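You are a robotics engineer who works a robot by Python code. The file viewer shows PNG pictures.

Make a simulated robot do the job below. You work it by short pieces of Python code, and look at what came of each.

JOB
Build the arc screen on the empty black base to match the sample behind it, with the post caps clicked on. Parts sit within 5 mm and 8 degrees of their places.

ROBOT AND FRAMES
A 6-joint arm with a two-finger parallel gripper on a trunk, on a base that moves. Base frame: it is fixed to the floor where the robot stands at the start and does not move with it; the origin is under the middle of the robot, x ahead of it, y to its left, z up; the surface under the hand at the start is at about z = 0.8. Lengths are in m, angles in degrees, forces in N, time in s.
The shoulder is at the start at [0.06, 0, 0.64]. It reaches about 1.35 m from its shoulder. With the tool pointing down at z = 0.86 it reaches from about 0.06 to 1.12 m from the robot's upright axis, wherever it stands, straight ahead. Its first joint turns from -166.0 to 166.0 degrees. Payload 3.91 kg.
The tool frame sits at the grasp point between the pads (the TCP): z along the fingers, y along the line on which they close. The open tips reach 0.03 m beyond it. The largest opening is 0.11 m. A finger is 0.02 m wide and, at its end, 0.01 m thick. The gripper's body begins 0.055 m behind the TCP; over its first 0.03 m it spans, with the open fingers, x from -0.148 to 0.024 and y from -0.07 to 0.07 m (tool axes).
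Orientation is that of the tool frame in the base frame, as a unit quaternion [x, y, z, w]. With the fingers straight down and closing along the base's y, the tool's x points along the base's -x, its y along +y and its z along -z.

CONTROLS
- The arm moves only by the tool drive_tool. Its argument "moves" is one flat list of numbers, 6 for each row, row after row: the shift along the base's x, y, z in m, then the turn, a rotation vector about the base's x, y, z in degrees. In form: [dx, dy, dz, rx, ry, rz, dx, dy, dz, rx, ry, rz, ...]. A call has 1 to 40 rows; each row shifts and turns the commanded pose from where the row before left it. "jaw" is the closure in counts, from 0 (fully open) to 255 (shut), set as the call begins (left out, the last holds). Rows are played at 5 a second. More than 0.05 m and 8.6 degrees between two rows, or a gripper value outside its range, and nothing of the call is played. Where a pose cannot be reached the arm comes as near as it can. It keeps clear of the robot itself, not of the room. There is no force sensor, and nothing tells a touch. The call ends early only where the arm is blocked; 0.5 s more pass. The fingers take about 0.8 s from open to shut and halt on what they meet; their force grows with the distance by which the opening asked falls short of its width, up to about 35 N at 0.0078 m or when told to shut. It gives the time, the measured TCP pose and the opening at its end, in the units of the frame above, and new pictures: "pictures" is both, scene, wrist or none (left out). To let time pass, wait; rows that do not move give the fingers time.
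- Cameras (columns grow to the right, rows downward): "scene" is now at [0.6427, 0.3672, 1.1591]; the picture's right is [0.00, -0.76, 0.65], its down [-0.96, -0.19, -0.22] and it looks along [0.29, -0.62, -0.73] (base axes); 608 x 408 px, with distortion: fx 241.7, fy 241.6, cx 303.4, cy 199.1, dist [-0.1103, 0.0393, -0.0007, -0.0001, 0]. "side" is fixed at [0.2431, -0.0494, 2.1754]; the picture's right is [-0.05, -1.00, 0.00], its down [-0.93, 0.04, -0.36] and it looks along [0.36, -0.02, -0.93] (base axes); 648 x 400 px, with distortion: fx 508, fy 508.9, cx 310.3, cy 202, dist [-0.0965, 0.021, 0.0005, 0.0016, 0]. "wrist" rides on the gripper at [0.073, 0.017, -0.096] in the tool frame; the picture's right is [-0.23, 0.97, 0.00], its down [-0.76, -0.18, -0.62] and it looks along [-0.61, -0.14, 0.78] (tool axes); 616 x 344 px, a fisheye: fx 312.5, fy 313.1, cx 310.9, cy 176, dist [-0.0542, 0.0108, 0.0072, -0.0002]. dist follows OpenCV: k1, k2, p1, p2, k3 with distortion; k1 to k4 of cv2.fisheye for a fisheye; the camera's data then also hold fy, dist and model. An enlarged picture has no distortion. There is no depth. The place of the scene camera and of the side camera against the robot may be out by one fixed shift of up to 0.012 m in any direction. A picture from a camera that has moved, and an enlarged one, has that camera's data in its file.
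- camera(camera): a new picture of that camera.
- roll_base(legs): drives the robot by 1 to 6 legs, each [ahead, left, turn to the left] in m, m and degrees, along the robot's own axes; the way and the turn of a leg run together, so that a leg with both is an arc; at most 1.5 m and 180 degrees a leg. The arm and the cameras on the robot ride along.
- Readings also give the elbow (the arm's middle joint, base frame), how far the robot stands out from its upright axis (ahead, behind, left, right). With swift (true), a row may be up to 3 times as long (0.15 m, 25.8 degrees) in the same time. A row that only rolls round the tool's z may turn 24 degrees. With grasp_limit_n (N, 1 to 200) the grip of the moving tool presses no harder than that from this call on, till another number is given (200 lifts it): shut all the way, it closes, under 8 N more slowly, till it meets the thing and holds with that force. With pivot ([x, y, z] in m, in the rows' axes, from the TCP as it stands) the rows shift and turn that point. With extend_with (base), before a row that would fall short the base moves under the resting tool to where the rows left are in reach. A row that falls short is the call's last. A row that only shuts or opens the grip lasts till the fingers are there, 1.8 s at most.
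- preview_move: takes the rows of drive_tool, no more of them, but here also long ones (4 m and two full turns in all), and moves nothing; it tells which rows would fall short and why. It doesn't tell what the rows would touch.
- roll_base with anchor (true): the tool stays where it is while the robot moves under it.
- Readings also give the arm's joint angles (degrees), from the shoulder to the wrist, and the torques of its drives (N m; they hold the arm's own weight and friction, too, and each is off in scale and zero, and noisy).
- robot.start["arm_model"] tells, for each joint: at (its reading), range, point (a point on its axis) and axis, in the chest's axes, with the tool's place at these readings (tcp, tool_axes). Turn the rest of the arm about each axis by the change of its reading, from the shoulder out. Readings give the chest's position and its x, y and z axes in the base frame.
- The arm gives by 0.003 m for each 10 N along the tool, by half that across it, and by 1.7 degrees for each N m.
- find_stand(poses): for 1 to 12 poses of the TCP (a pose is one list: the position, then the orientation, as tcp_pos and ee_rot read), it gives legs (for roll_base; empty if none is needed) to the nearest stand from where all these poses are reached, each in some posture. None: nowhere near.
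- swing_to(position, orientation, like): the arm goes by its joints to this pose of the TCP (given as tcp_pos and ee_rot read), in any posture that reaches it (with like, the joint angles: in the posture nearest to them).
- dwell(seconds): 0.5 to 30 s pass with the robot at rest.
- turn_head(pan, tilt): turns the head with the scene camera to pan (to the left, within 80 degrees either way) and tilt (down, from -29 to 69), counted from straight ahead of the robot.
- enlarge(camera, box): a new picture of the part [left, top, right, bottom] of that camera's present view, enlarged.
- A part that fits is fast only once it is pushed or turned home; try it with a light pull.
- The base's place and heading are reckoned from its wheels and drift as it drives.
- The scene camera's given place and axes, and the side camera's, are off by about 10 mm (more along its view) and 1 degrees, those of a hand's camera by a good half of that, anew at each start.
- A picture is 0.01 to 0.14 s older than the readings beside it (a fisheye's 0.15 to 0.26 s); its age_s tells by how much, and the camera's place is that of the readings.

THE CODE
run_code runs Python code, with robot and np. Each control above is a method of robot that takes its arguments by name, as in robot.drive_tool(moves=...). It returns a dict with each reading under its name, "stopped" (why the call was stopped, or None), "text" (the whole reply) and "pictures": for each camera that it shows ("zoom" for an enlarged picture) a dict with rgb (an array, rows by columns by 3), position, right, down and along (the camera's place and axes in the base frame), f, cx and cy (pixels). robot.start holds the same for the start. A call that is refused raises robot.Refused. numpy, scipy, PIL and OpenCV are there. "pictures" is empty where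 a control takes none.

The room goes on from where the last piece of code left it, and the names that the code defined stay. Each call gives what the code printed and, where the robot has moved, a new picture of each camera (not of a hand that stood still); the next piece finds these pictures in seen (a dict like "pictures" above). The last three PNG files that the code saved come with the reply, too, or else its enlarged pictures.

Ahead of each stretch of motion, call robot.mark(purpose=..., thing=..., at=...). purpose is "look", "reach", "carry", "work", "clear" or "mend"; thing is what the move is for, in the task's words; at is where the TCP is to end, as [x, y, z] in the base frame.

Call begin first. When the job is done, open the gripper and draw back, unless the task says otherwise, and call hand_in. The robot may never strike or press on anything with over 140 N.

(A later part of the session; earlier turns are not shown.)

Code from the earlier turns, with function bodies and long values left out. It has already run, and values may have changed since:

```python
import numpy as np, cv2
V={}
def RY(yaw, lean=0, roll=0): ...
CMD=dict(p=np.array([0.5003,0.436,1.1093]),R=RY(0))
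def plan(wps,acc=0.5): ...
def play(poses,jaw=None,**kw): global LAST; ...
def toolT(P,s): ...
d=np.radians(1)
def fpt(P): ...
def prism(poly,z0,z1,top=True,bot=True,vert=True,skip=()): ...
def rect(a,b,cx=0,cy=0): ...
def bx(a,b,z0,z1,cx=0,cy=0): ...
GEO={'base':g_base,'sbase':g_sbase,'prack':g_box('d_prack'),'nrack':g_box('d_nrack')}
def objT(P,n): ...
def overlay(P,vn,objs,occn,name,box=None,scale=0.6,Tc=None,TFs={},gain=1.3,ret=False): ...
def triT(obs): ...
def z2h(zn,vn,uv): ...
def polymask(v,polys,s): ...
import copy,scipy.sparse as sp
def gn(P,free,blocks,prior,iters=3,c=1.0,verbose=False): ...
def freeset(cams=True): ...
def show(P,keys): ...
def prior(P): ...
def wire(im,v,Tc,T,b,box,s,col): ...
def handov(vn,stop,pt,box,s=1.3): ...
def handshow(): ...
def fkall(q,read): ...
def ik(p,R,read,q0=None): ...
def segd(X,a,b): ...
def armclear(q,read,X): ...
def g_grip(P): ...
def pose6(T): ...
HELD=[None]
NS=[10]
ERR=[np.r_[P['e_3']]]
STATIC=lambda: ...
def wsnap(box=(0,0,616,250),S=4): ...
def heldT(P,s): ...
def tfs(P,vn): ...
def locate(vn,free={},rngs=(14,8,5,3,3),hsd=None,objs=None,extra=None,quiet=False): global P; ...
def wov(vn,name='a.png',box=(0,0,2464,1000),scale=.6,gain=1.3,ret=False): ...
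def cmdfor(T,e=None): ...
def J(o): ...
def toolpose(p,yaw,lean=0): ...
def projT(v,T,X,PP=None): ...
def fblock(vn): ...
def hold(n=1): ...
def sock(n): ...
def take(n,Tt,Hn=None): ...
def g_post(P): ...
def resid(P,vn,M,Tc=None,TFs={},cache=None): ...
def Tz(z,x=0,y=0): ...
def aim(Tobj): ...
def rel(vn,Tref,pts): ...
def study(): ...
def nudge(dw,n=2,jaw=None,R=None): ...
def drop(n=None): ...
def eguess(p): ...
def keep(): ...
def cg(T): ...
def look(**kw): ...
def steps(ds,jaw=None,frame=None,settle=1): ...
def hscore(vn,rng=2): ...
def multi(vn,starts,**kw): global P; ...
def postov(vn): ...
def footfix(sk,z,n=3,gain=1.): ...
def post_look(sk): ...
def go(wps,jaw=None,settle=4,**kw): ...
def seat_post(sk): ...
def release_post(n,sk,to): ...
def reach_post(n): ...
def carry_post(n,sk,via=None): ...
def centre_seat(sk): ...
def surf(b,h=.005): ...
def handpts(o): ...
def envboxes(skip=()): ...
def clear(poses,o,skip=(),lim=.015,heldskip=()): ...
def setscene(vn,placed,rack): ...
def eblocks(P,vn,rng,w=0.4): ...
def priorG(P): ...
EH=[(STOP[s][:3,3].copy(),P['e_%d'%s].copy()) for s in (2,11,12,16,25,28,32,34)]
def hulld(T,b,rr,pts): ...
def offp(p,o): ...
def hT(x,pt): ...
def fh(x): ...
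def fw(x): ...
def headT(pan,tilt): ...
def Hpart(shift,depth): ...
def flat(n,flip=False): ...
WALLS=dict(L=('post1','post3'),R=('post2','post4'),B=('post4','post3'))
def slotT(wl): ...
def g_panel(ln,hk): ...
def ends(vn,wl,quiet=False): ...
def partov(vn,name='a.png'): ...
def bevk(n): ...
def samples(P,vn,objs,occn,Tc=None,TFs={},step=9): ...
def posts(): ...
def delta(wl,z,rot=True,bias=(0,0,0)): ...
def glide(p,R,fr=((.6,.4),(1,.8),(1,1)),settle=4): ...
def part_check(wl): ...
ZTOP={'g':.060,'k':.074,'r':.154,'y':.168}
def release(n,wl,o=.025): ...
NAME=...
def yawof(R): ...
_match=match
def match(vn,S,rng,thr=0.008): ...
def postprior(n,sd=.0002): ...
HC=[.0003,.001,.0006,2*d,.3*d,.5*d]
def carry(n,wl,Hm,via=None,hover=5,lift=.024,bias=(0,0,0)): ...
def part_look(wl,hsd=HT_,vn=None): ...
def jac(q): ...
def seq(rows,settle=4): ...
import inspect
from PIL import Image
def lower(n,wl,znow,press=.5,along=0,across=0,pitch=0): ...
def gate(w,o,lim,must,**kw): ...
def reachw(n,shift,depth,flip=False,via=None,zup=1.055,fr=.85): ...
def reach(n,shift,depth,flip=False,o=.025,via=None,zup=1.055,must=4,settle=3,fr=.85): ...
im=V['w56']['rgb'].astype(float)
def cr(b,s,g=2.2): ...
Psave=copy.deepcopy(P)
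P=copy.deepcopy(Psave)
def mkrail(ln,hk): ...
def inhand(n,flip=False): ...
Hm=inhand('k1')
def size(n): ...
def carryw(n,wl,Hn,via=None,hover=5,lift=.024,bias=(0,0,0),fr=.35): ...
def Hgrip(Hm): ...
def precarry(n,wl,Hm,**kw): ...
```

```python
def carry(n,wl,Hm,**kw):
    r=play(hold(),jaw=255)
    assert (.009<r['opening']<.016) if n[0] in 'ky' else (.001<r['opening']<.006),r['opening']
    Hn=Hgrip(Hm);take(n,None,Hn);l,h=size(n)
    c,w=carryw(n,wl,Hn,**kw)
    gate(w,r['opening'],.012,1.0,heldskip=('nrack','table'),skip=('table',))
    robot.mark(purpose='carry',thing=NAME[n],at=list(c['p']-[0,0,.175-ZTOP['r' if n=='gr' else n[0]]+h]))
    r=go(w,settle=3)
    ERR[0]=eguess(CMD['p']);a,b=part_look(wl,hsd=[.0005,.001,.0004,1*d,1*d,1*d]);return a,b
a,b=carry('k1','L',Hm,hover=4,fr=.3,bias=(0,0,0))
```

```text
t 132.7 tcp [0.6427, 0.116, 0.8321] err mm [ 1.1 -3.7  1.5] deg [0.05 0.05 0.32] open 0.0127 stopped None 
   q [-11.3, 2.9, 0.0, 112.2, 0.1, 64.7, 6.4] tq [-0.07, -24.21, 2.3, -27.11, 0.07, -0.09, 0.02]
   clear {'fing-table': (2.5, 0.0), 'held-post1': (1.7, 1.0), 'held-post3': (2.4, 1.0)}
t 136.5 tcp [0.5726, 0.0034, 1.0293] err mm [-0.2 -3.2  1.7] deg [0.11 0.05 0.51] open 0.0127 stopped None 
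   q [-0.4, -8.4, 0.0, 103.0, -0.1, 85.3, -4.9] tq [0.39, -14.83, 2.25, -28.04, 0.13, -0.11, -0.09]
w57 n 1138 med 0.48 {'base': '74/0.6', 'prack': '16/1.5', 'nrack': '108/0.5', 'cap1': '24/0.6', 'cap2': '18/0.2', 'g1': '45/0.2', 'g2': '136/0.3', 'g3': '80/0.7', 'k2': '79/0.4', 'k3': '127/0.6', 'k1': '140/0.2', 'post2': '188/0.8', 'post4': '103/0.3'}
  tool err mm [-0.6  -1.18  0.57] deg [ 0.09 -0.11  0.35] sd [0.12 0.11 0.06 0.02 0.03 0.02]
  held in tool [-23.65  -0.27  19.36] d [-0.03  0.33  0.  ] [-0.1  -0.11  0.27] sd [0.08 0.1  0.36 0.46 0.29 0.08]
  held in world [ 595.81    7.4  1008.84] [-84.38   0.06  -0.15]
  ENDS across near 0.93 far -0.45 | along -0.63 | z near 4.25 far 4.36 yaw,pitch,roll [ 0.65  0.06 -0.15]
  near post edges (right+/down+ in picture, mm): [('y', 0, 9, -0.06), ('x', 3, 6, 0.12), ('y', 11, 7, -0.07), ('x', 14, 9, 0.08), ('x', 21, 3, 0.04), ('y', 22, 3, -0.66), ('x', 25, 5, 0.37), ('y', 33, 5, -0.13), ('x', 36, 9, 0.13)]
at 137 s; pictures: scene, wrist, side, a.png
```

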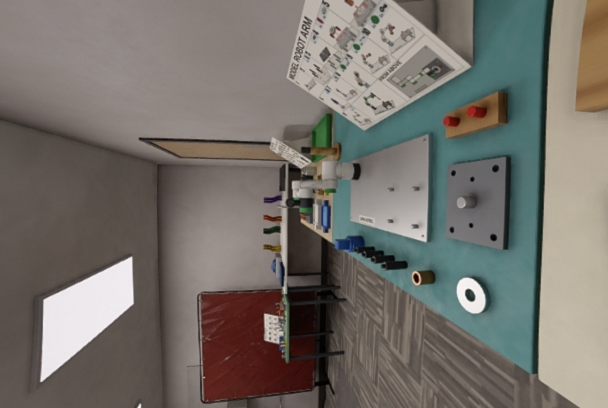

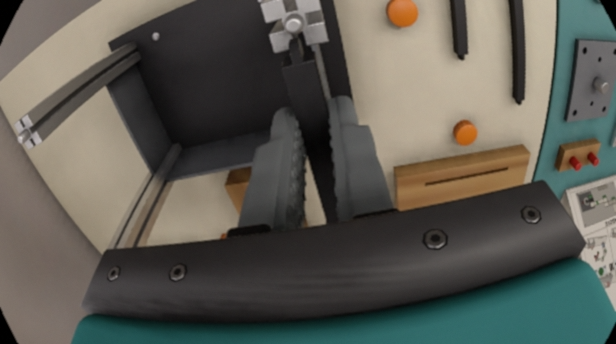

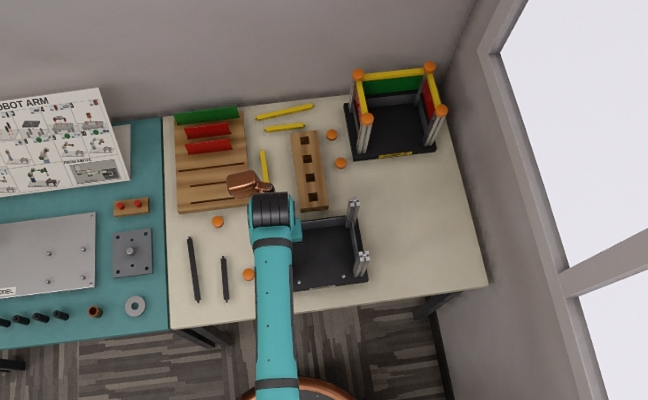

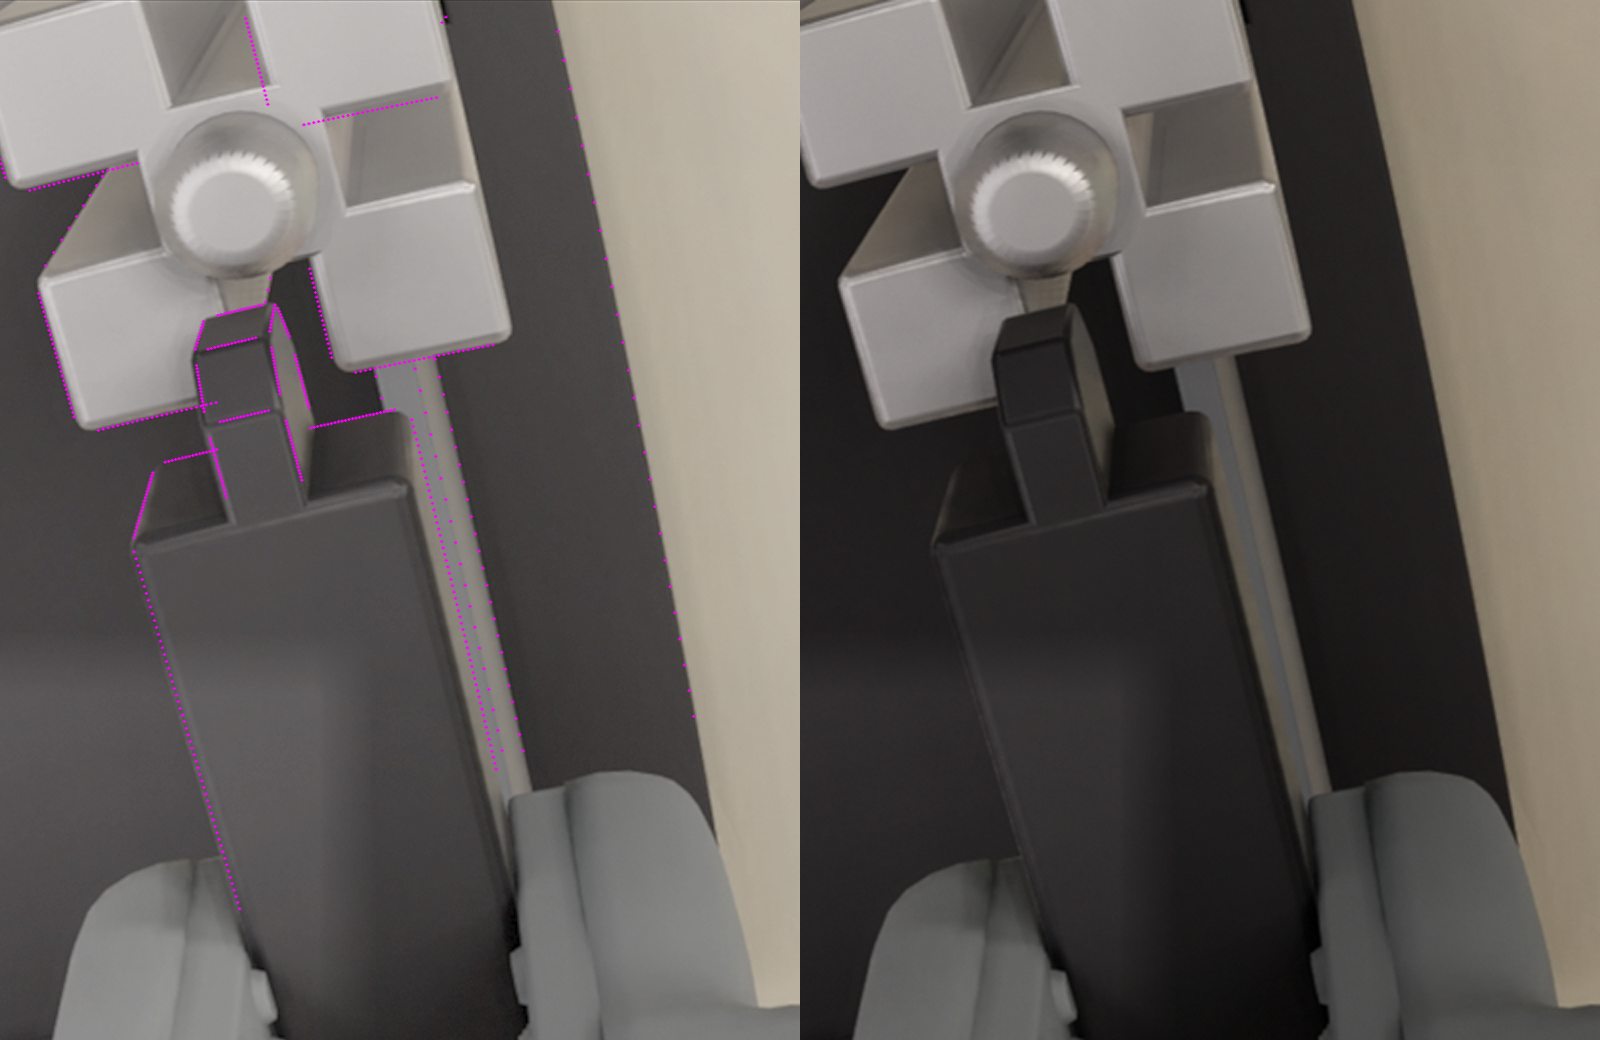

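```python
print([(np.round(q*1000).tolist(),(e[:3]*1000).round(2).tolist()) for q,e in EH if np.linalg.norm(q-CMD['p'])<.09])
r=glide(*delta('L',1.2,bias=(0,-.3,0)))
a,b=part_look('L')
```

```text
[([527.0, 2.0, 986.0], [-0.2, 0.05, 0.98]), ([571.0, 5.0, 1072.0], [0.71, -1.28, 0.57]), ([569.0, 7.0, 1069.0], [0.41, -0.67, -0.08])]
t 138.0 tcp [0.5719, 0.0034, 1.0261] err mm [-1.5 -3.5  1.6] deg [-0.    0.16  0.02] open 0.0127 stopped None 
   q [-0.5, -8.2, 0.0, 103.1, -0.1, 85.1, -3.9] tq [-0.02, -14.42, 2.04, -27.78, 0.15, 0.01, -0.09]
w58 n 1125 med 0.48 {'base': '76/0.6', 'prack': '14/1.6', 'nrack': '109/0.5', 'cap1': '24/0.7', 'cap2': '17/0.1', 'g1': '45/0.2', 'g2': '137/0.3', 'g3': '79/0.6', 'k2': '71/0.3', 'k3': '123/0.6', 'k1': '144/0.2', 'post2': '188/0.7', 'post4': '98/0.3'}
  tool err mm [-0.02 -0.5   1.05] deg [ 0.09 -0.    0.08] sd [0.12 0.11 0.06 0.02 0.03 0.02]
  held in tool [-23.66  -0.28  19.36] d [-0.02  0.34  0.  ] [-0.09 -0.11  0.24] sd [0.05 0.06 0.18 0.14 0.09 0.05]
  held in world [ 596.96    7.95 1006.17] [-85.33  -0.04  -0.14]
  ENDS across near -0.53 far 0.11 | along 0.55 | z near 1.67 far 1.59 yaw,pitch,roll [-0.3  -0.04 -0.14]
  near post edges (right+/down+ in picture, mm): [('y', 0, 8, -0.35), ('x', 3, 6, 0.11), ('y', 11, 8, -0.12), ('x', 14, 9, 0.08), ('x', 21, 4, -0.0), ('x', 25, 4, 0.36), ('y', 33, 6, -0.18), ('x', 36, 8, 0.13)]
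at 138 s; pictures: scene, wrist, side, a.png
```

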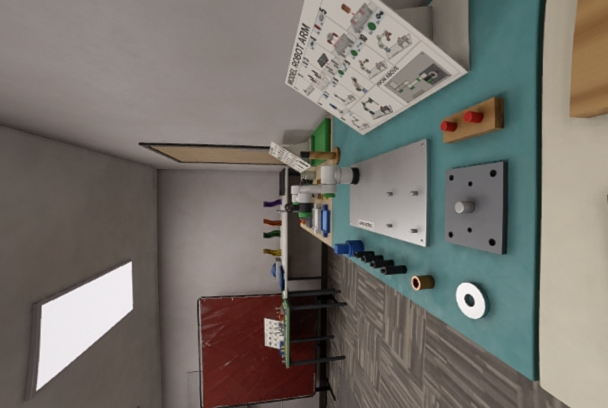

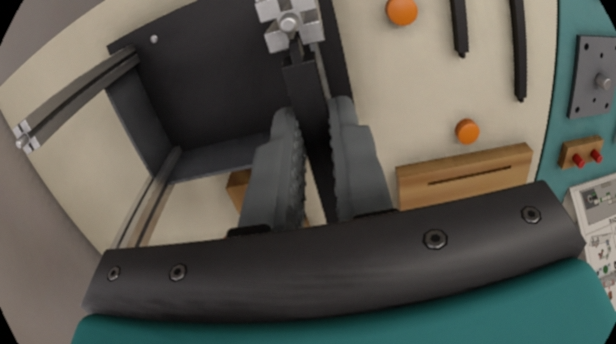

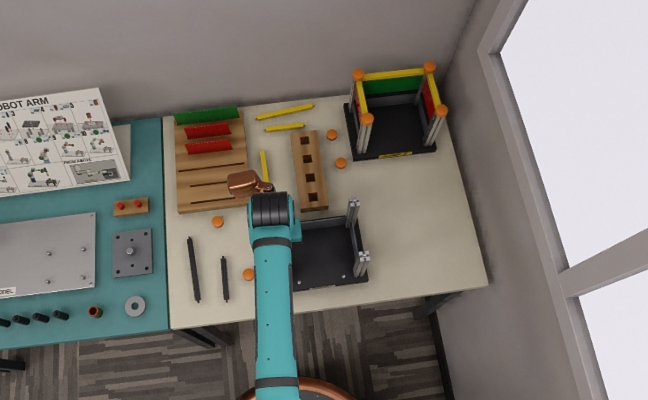

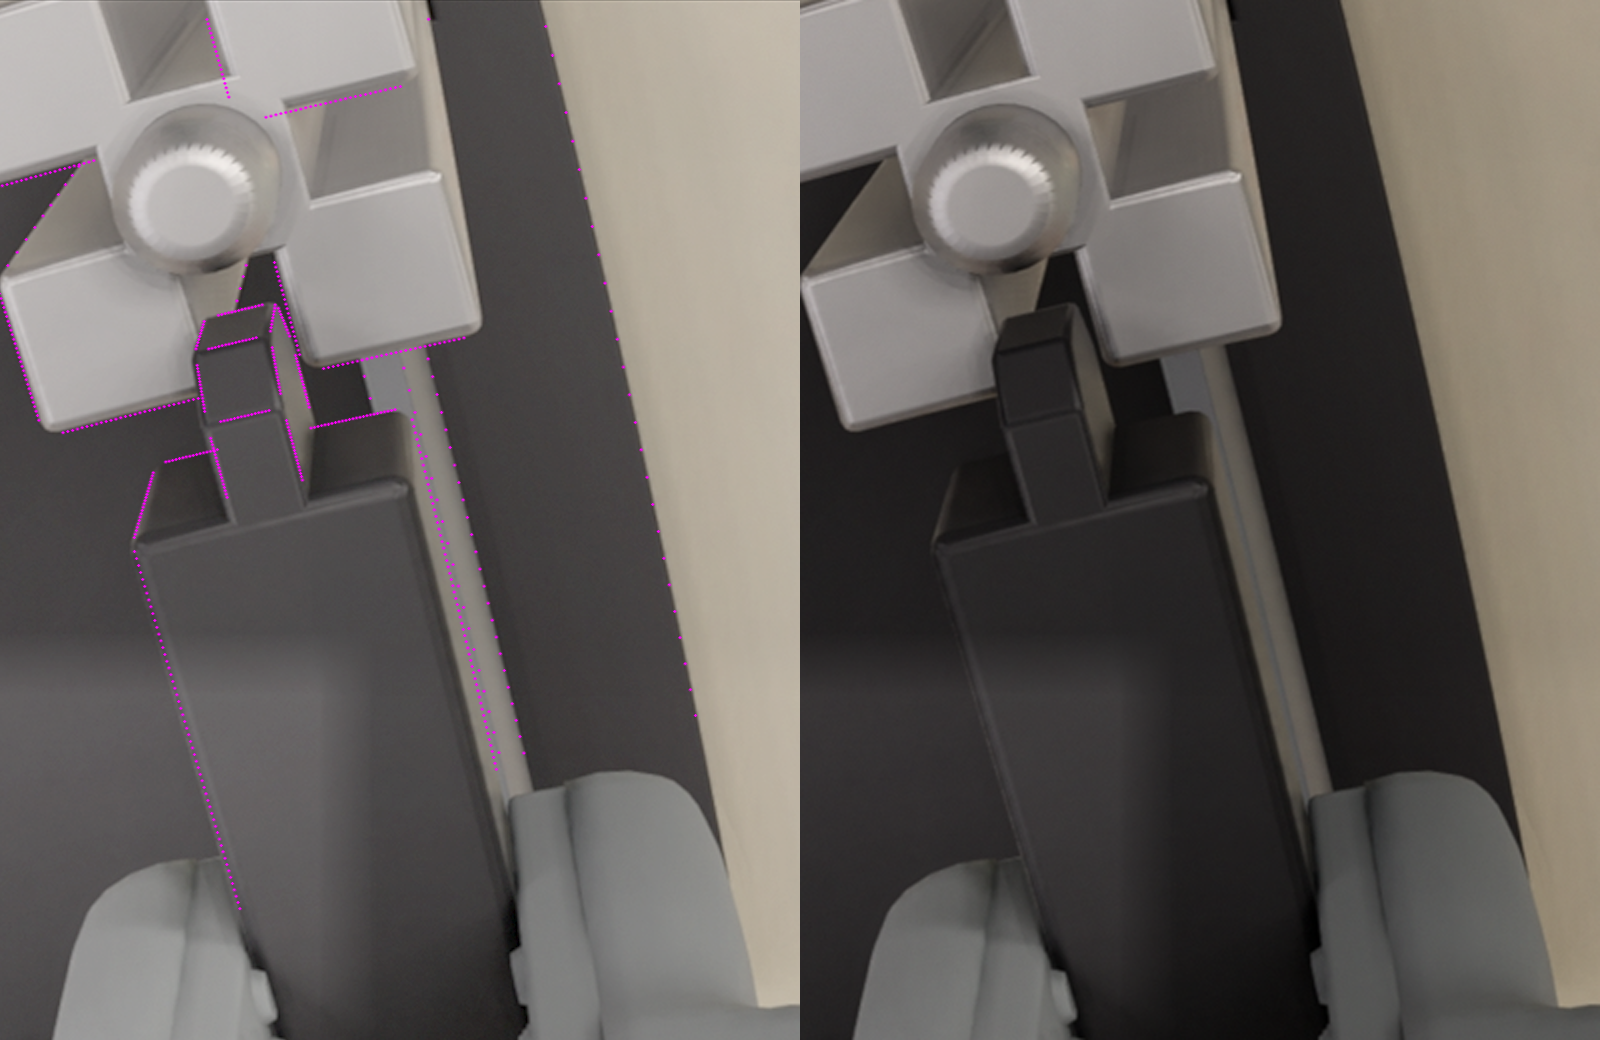

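```python
r=seq([(0,0,-2.5,0,0,0),(0,0,-1.8,0,0,0)],settle=3)
a,b=part_look('L',hsd=HC)
```

```text
t 139.1 tcp [0.5732, 0.0046, 1.02] err mm [-0.2 -2.3 -0.2] deg [-0.    0.16  0.02] open 0.0127 stopped None 
   q [-0.5, -8.2, 0.0, 103.6, -0.1, 84.6, -3.9] tq [0.59, -14.78, 2.49, -28.22, 0.12, -0.11, -0.13]
w59 n 1112 med 0.47 {'base': '77/0.7', 'prack': '14/1.5', 'nrack': '108/0.5', 'cap1': '24/0.6', 'cap2': '17/0.2', 'g1': '43/0.2', 'g2': '138/0.3', 'g3': '79/0.6', 'k2': '65/0.3', 'k3': '124/0.5', 'k1': '143/0.2', 'post2': '187/0.7', 'post4': '93/0.3'}
  tool err mm [-0.06 -0.49  0.42] deg [0.07 0.   0.07] sd [0.12 0.12 0.06 0.02 0.03 0.02]
  held in tool [-23.67  -0.28  19.35] d [-0.02  0.35  0.01] [ 0.07 -0.14  0.24] sd [0.09 0.12 0.45 0.49 0.22 0.08]
  held in world [ 596.94    7.94 1001.24] [-85.34   0.11  -0.19]
  ENDS across near -0.53 far 0.13 | along 0.56 | z near -3.42 far -3.18 yaw,pitch,roll [-0.31  0.11 -0.19]
  near post edges (right+/down+ in picture, mm): [('y', 0, 8, -0.13), ('x', 3, 6, 0.08), ('y', 11, 8, -0.11), ('x', 14, 8, 0.17), ('x', 21, 4, 0.05), ('x', 25, 5, 0.44), ('y', 33, 6, -0.16), ('x', 36, 8, 0.22)]
at 139 s; pictures: scene, wrist, side, a.png
```

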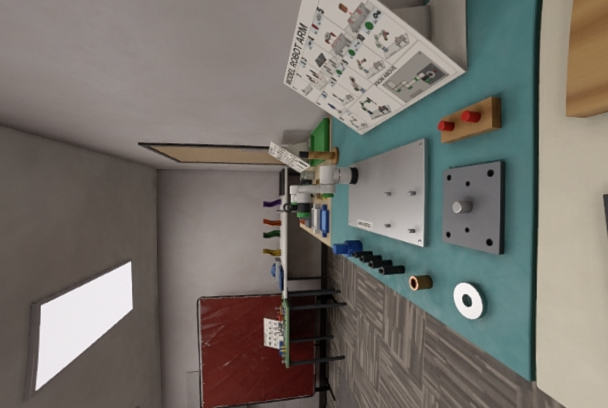

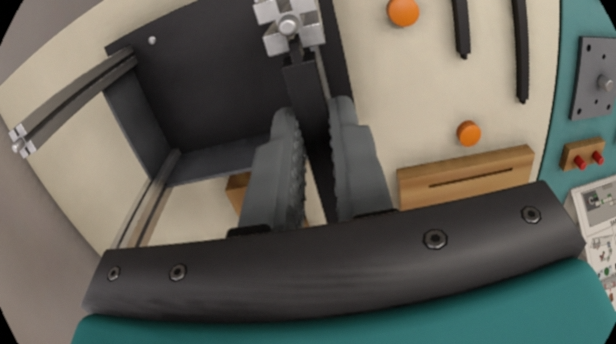

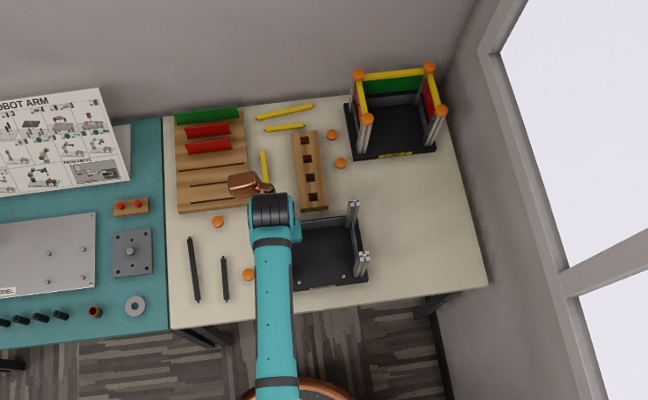

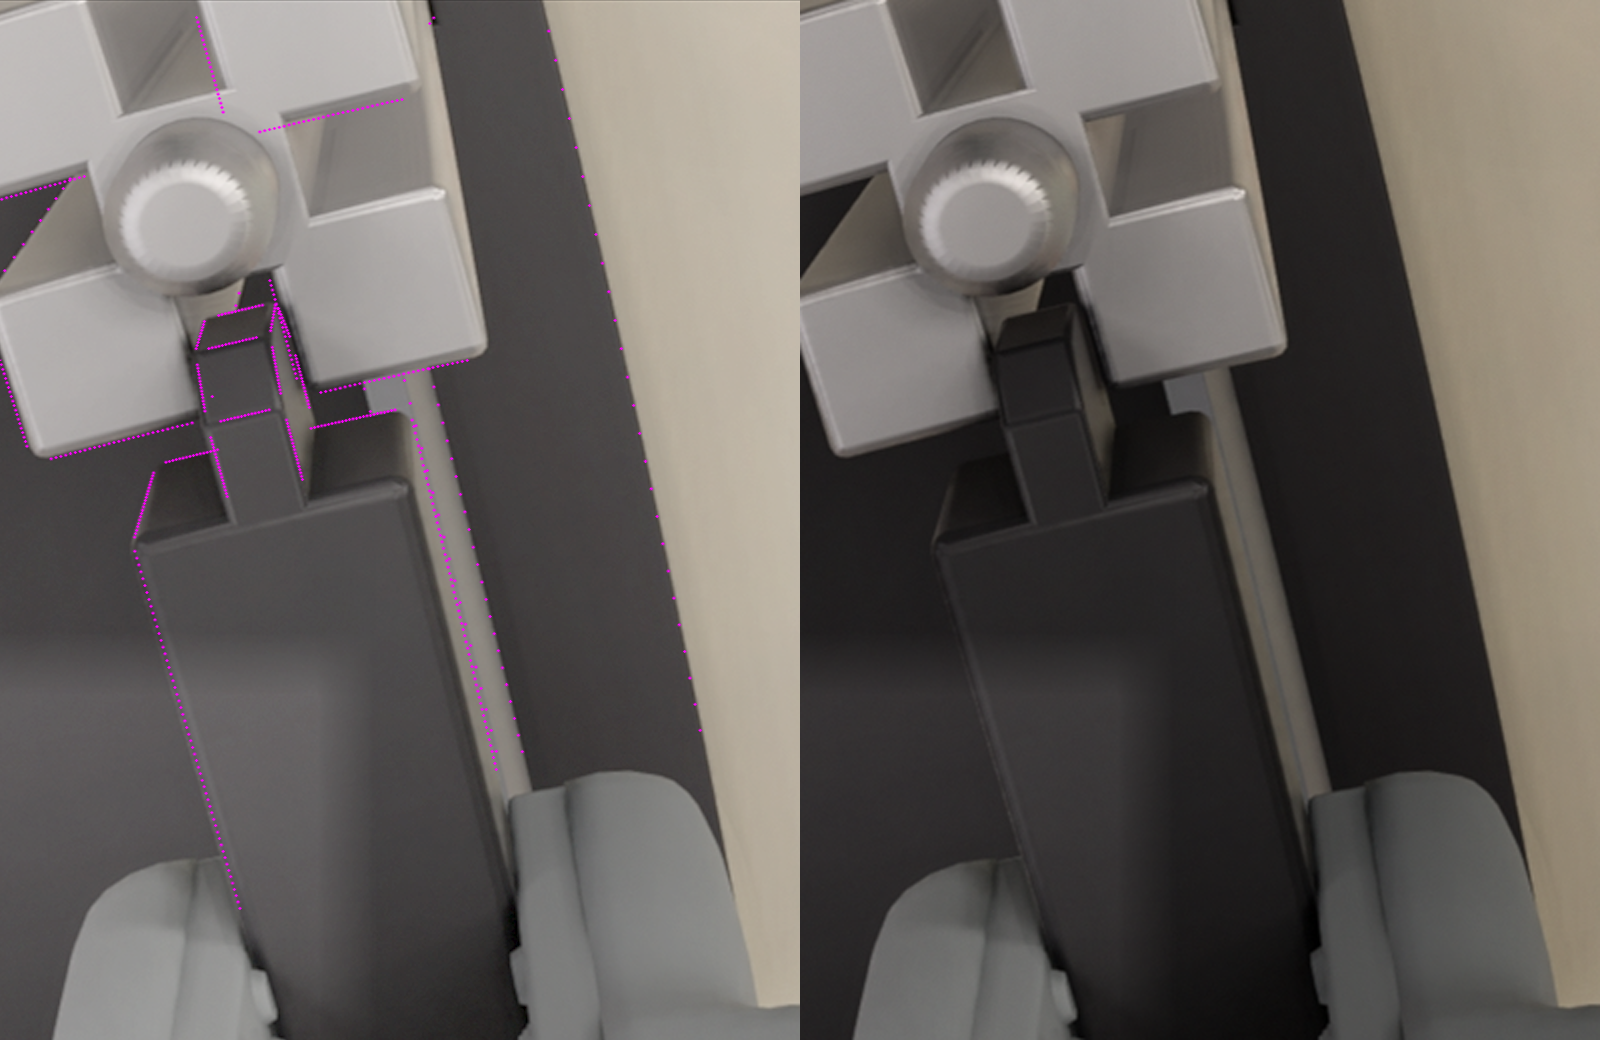

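```python
keep()
a,b=lower('k1','L',(a[2]+b[2])/2,press=.8)
```

```text
clear {'rail-post1': (10.7, 1.0), 'body-post1': (8.7, 1.0), 'fing-g1': (3.9, 1.0)}
t 141.4 tcp [0.5728, 0.0035, 0.9143] err mm [-0.6 -3.4  0.6] deg [0.11 0.17 0.02] open 0.0127 stopped None 
   q [-0.5, -7.0, 0.0, 113.7, -0.1, 73.3, -3.9] tq [0.68, -15.41, 2.6, -27.22, 0.18, -0.2, -0.04]
w60 n 624 med 0.47 {'base': '79/1.4', 'cap1': '7/0.6', 'cap2': '48/0.5', 'g2': '88/0.3', 'k2': '89/0.8', 'k3': '102/0.6', 'post1': '111/0.3', 'post2': '90/0.5', 'post4': '10/1.0'}
  tool err mm [ 0.72 -0.68  0.81] deg [0.09 0.01 0.09] sd [0.03 0.04 0.03 0.01 0.01 0.01]
  held in tool [-23.67  -0.28  19.35] d [-0.02  0.35  0.01] [ 0.07 -0.14  0.24] sd [0.2  0.2  0.2  0.15 0.1  0.15]
  held in world [597.72   7.76 895.13] [-85.33   0.1   -0.17]
  ENDS across near -0.27 far 0.36 | along 1.32 | z near -109.52 far -109.29 yaw,pitch,roll [-0.3   0.1  -0.17]
   aim z -109.3
at 141 s; pictures: scene, wrist, side, a.png
```

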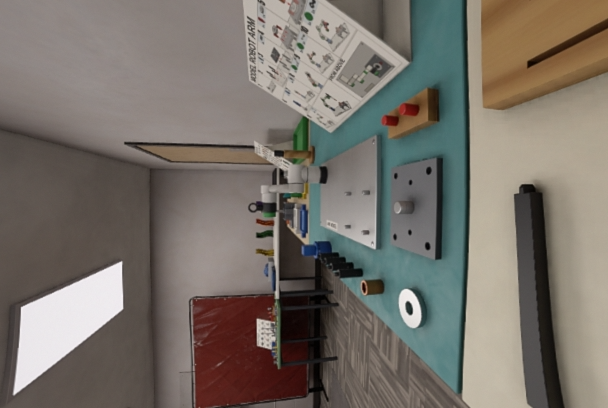

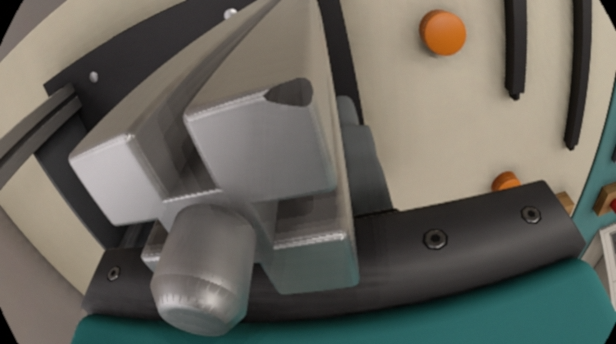

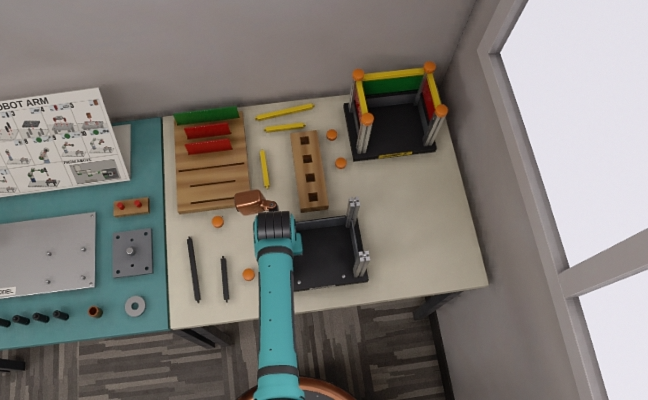

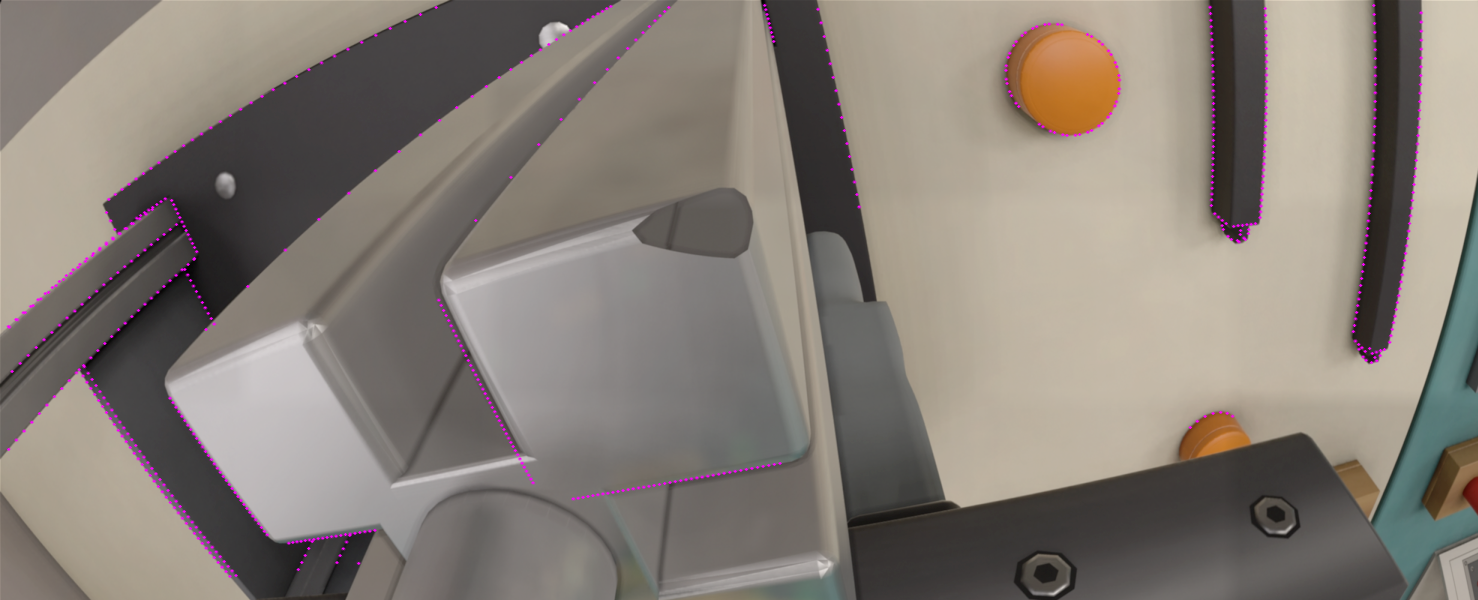

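```python
def lastv(): return 'w%d'%NS[0]
def reach(n,shift,depth,flip=False,o=.025,via=None,zup=1.055,must=4,settle=3,fr=.85):
    G,w=reachw(n,shift,depth,flip,via,zup,fr)
    gate(w,o,.012,must,skip=(n,))
    robot.mark(purpose='reach',thing=NAME[n],at=list(G[:3,3]))
    r=go(w,jaw=J(o),settle=settle)
    ERR[0]=eguess(CMD['p']);vn=look(quiet=True,rngs=(14,8,5,3));locate(vn,free={'o_'+n:[0,1,3]},rngs=(5,4,3,3));keep();wov(vn)
    return inhand(n,flip)
G,w=reachw('k2',.025,.0105);print(clear(plan(w),.028,lim=.02,skip=('k2','k1')))
release('k1','L',o=.028)
Hm=reach('k2',.025,.0105,o=.028,must=3.5)
precarry('k2','R',Hm,fr=.3)
```

```text
{'head-post3': (15.4, 0.0), 'wcam-post1': (19.7, 0.0), 'rail-post1': (10.7, 0.0), 'body-post1': (8.7, 0.0), 'fing-post1': (19.7, 0.04), 'fing-g1': (11.0, 0.0), 'held-post1': (-5.3, 0.19), 'held-post3': (-6.7, 0.0), 'held-g1': (-0.4, 0.0), 'held-g3': (8.0, 0.0), 'fing-table': (2.3, 1.0), 'held-table': (-0.4, 1.0)}
t 142.0 tcp [0.5728, 0.0034, 0.9142] err mm [-0.6 -3.5  0.5] deg [0.11 0.17 0.02] open 0.0277 stopped None 
   q [-0.4, -7.0, 0.0, 113.7, -0.1, 73.4, -3.9] tq [-0.09, -15.04, 2.44, -27.29, 0.08, 0.01, 0.04]
   clear {'rail-post1': (10.7, 0.0), 'body-post1': (8.7, 0.0), 'fing-g1': (11.0, 0.0), 'fing-k1': (5.8, 0.0), 'fing-table': (2.3, 1.0)}
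t 146.0 tcp [0.519, 0.1591, 0.8318] err mm [-2.4 -1.2  1.4] deg [ 0.24 -0.    0.1 ] open 0.0277 stopped None 
   q [-19.0, -7.3, 0.0, 123.0, 0.1, 64.3, 14.1] tq [-0.18, -14.72, 2.08, -26.32, 0.06, -0.23, -0.07]
w61 n 419 med 0.49 {'base': '123/0.7', 'cap2': '22/0.4', 'g1': '12/2.7', 'k2': '123/0.3', 'k3': '87/0.6', 'post1': '52/0.2'}
  tool err mm [-1.5  -0.56  1.14] deg [ 0.25 -0.05  0.14] sd [0.04 0.14 0.1  0.08 0.07 0.03]
o_k2 [546.74 161.98 811.2 ] [-85.18   0.     0.  ]
   part in tool [-26.89  -0.12  20.41] yaw -0.15
20 {'fing-table': (2.4, 0.0), 'held-post2': (1.7, 1.0), 'held-post4': (2.5, 1.0)}
at 146 s; pictures: scene, wrist, side, a.png
```

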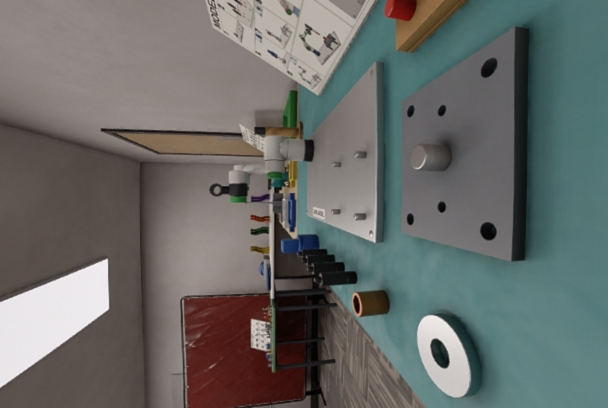

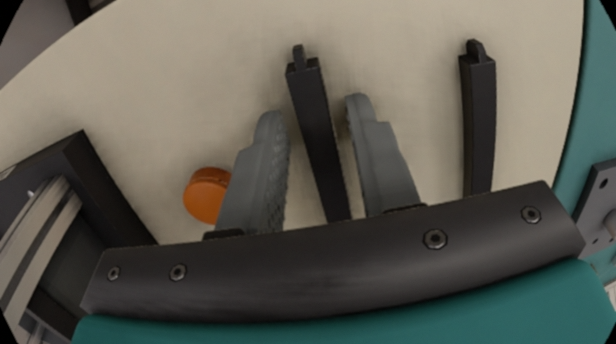

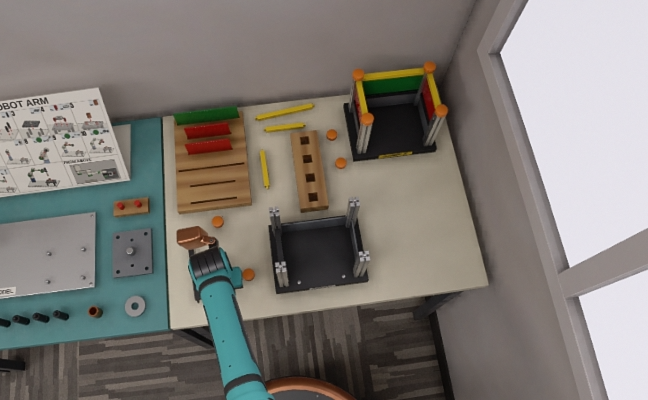

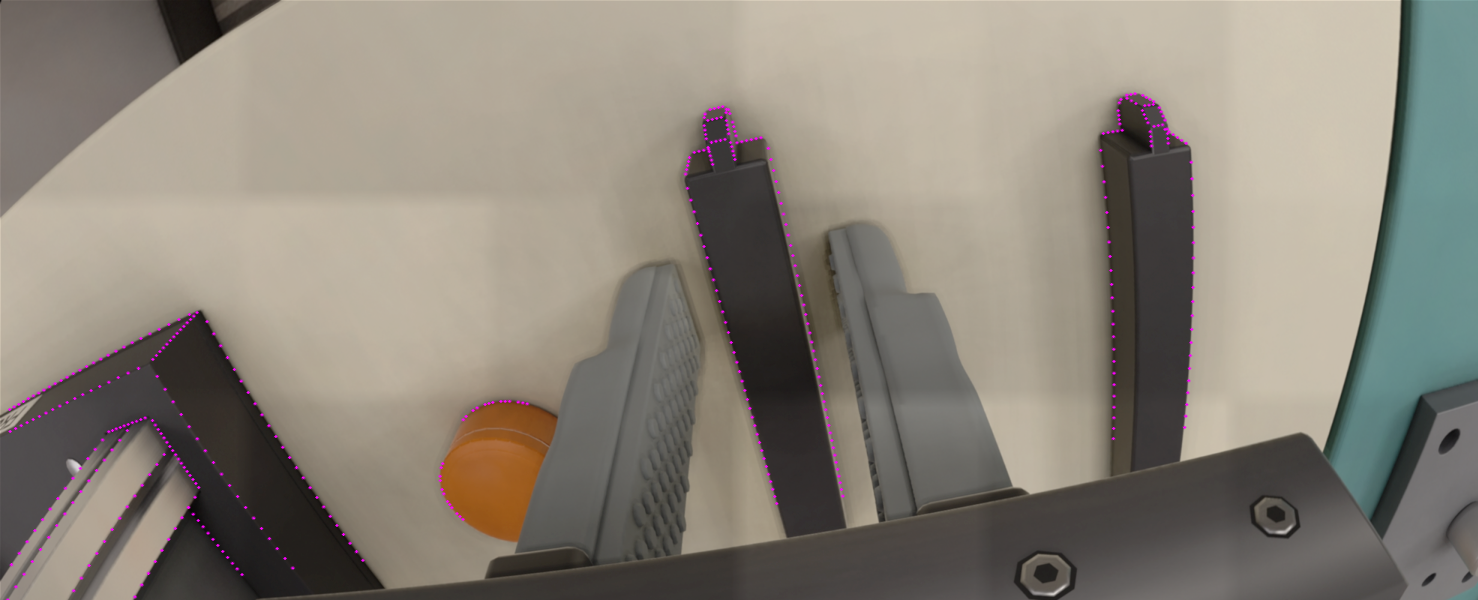

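```python
a,b=carry('k2','R',Hm,hover=4,fr=.3)
print([(np.round(q*1000).tolist(),(e[:3]*1000).round(2).tolist()) for q,e in EH if np.linalg.norm(q-CMD['p'])<.09])
```

```text
t 146.6 tcp [0.5187, 0.1595, 0.8316] err mm [-2.7 -0.8  1.2] deg [ 0.12 -0.01  0.11] open 0.0128 stopped None 
   q [-19.1, -7.3, 0.0, 123.0, 0.1, 64.3, 14.2] tq [0.34, -14.06, 2.27, -26.31, 0.18, -0.18, -0.12]
   clear {'fing-table': (2.4, 0.0), 'held-post2': (1.7, 1.0), 'held-post4': (2.5, 1.0)}
t 151.8 tcp [0.5845, -0.1959, 1.0291] err mm [-1.6 -3.4 -0.1] deg [0.05 0.15 0.06] open 0.0128 stopped None 
   q [20.4, -3.7, 0.0, 98.3, -0.2, 85.4, -25.3] tq [-0.29, -19.97, 1.86, -27.92, 0.15, -0.15, -0.01]
w62 n 855 med 0.41 {'base': '8/1.1', 'prack': '44/0.4', 'nrack': '98/0.5', 'cap1': '24/0.2', 'cap2': '8/1.0', 'g1': '39/0.9', 'g2': '42/0.1', 'g3': '119/0.3', 'k1': '101/0.7', 'k3': '68/0.4', 'y1': '10/0.3', 'k2': '141/0.2', 'post1': '33/1.0', 'post3': '120/0.1'}
  tool err mm [ 0.37 -0.82  1.3 ] deg [-0.01  0.1  -0.02] sd [0.12 0.09 0.15 0.02 0.03 0.02]
  held in tool [-27.27  -0.46  20.43] d [ 0.16  0.38 -0.02] [-0.13  0.49  0.03] sd [0.08 0.11 0.36 0.45 0.31 0.08]
  held in world [ 613.62 -191.56 1009.97] [-85.12  -0.32   0.32]
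  ENDS across near 0.20 far 0.16 | along 0.14 | z near 5.77 far 5.10 yaw,pitch,roll [ 0.02 -0.32  0.32]
  near post edges (right+/down+ in picture, mm): [('y', 0, 9, 0.49), ('x', 3, 6, 0.07), ('y', 11, 7, 0.06), ('x', 14, 5, 0.09), ('y', 22, 7, -0.14), ('x', 25, 7, 0.26), ('y', 33, 7, -0.12), ('x', 36, 6, 0.13)]
[([542.0, -197.0, 992.0], [0.07, -0.3, 0.64]), ([587.0, -193.0, 1071.0], [0.73, -1.14, -0.78])]
at 152 s; pictures: scene, wrist, side, a.png
```

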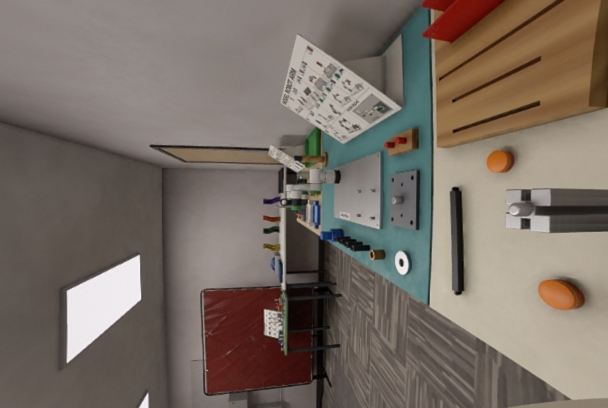

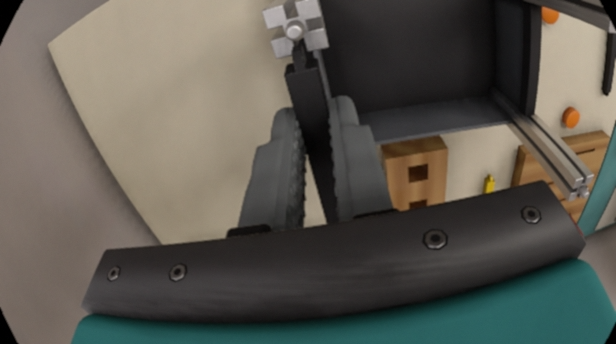

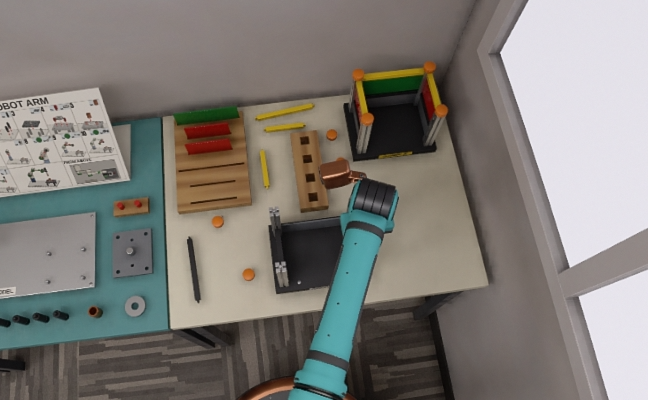

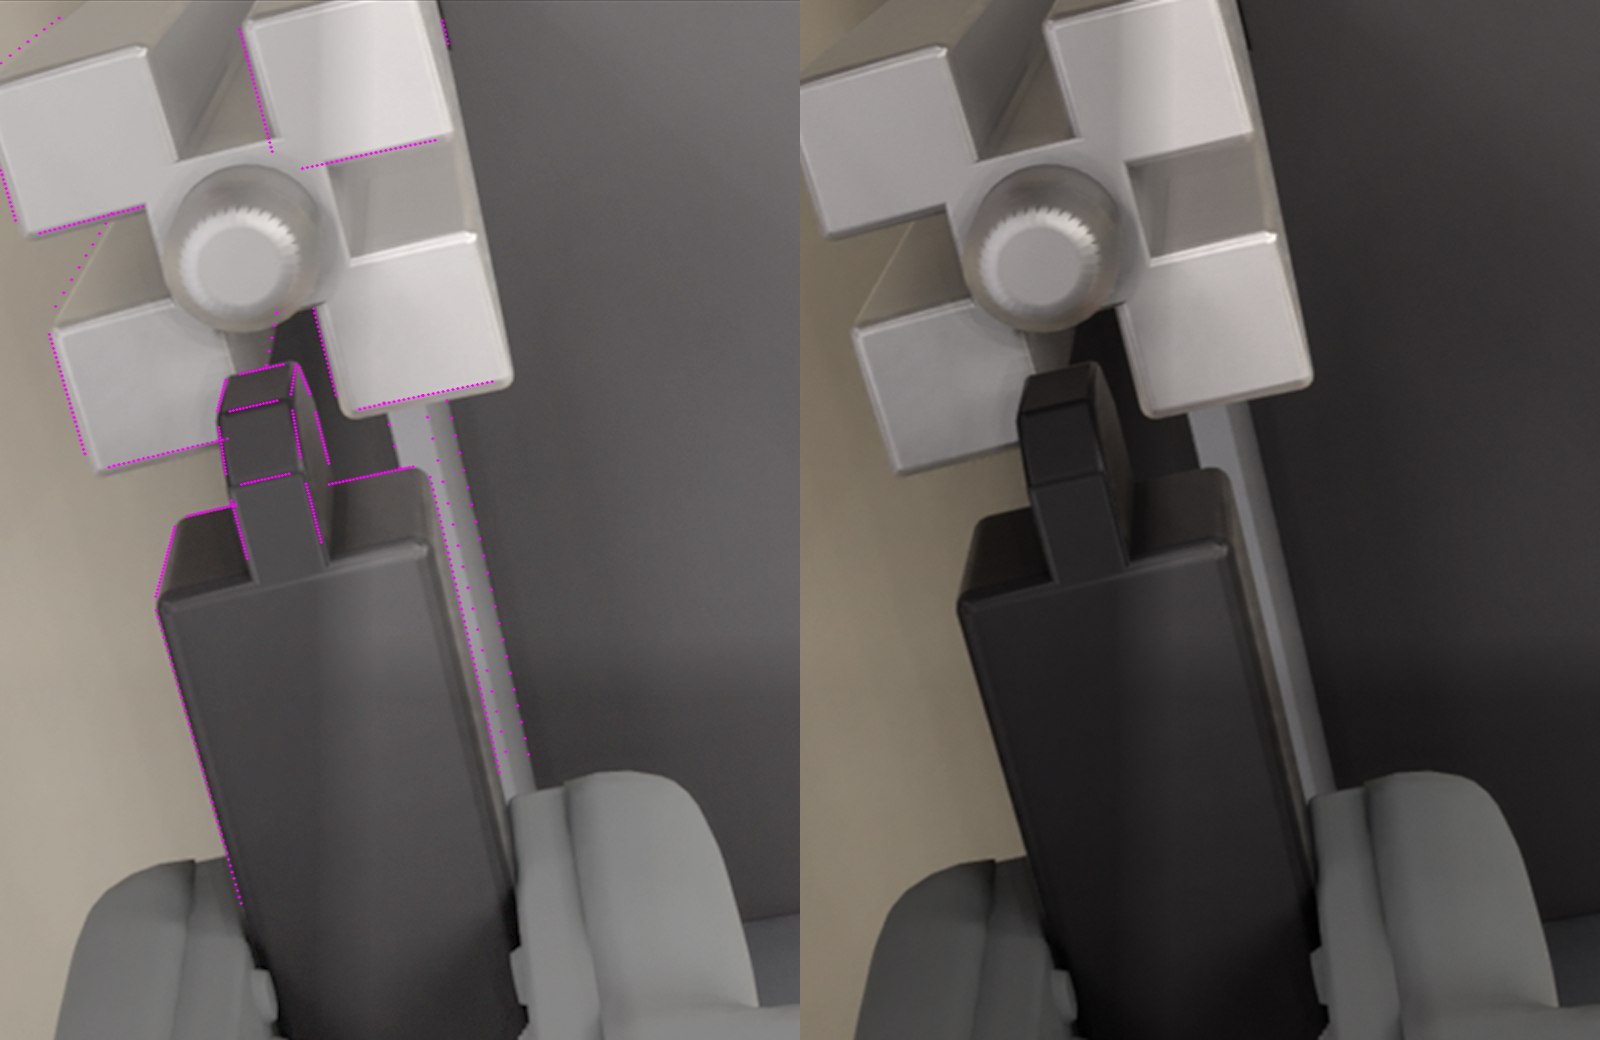

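```python
r=seq([(0,0,-4,0,0,0),(0,0,-2.7,0,0,0),(0,0,-1.5,0,0,0)],settle=3)
a,b=part_look('R',hsd=HC)
```

```text
t 153.1 tcp [0.5846, -0.1949, 1.0221] err mm [-1.5 -2.4  1.1] deg [ 0.05  0.15 -0.06] open 0.0128 stopped None 
   q [20.3, -3.7, 0.0, 99.1, -0.2, 84.6, -25.2] tq [0.24, -18.79, 2.24, -27.54, 0.2, -0.04, -0.04]
w63 n 823 med 0.36 {'base': '9/1.2', 'prack': '43/0.3', 'nrack': '89/0.3', 'cap1': '24/0.2', 'cap2': '8/1.0', 'g1': '41/1.0', 'g2': '38/0.2', 'g3': '119/0.4', 'k1': '106/0.8', 'k3': '49/0.4', 'y1': '2/0.6', 'k2': '140/0.2', 'post1': '34/0.9', 'post3': '121/0.2'}
  tool err mm [0.37 0.07 1.6 ] deg [-0.    0.06 -0.04] sd [0.12 0.09 0.15 0.02 0.03 0.02]
  held in tool [-27.4   -0.51  20.8 ] d [ 0.21  0.5  -0.39] [-0.62  0.37 -0.02] sd [0.09 0.13 0.44 0.37 0.23 0.08]
  held in world [ 613.77 -190.72 1001.71] [-85.19  -0.77   0.21]
  ENDS across near -0.66 far -0.55 | along 0.25 | z near -2.00 far -3.63 yaw,pitch,roll [-0.05 -0.77  0.21]
  near post edges (right+/down+ in picture, mm): [('y', 0, 8, 0.08), ('x', 3, 6, 0.13), ('y', 11, 9, 0.05), ('x', 14, 4, 0.15), ('y', 22, 6, -0.14), ('x', 25, 7, 0.32), ('y', 33, 7, -0.12), ('x', 36, 5, 0.25)]
at 153 s; pictures: scene, wrist, side, a.png
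```

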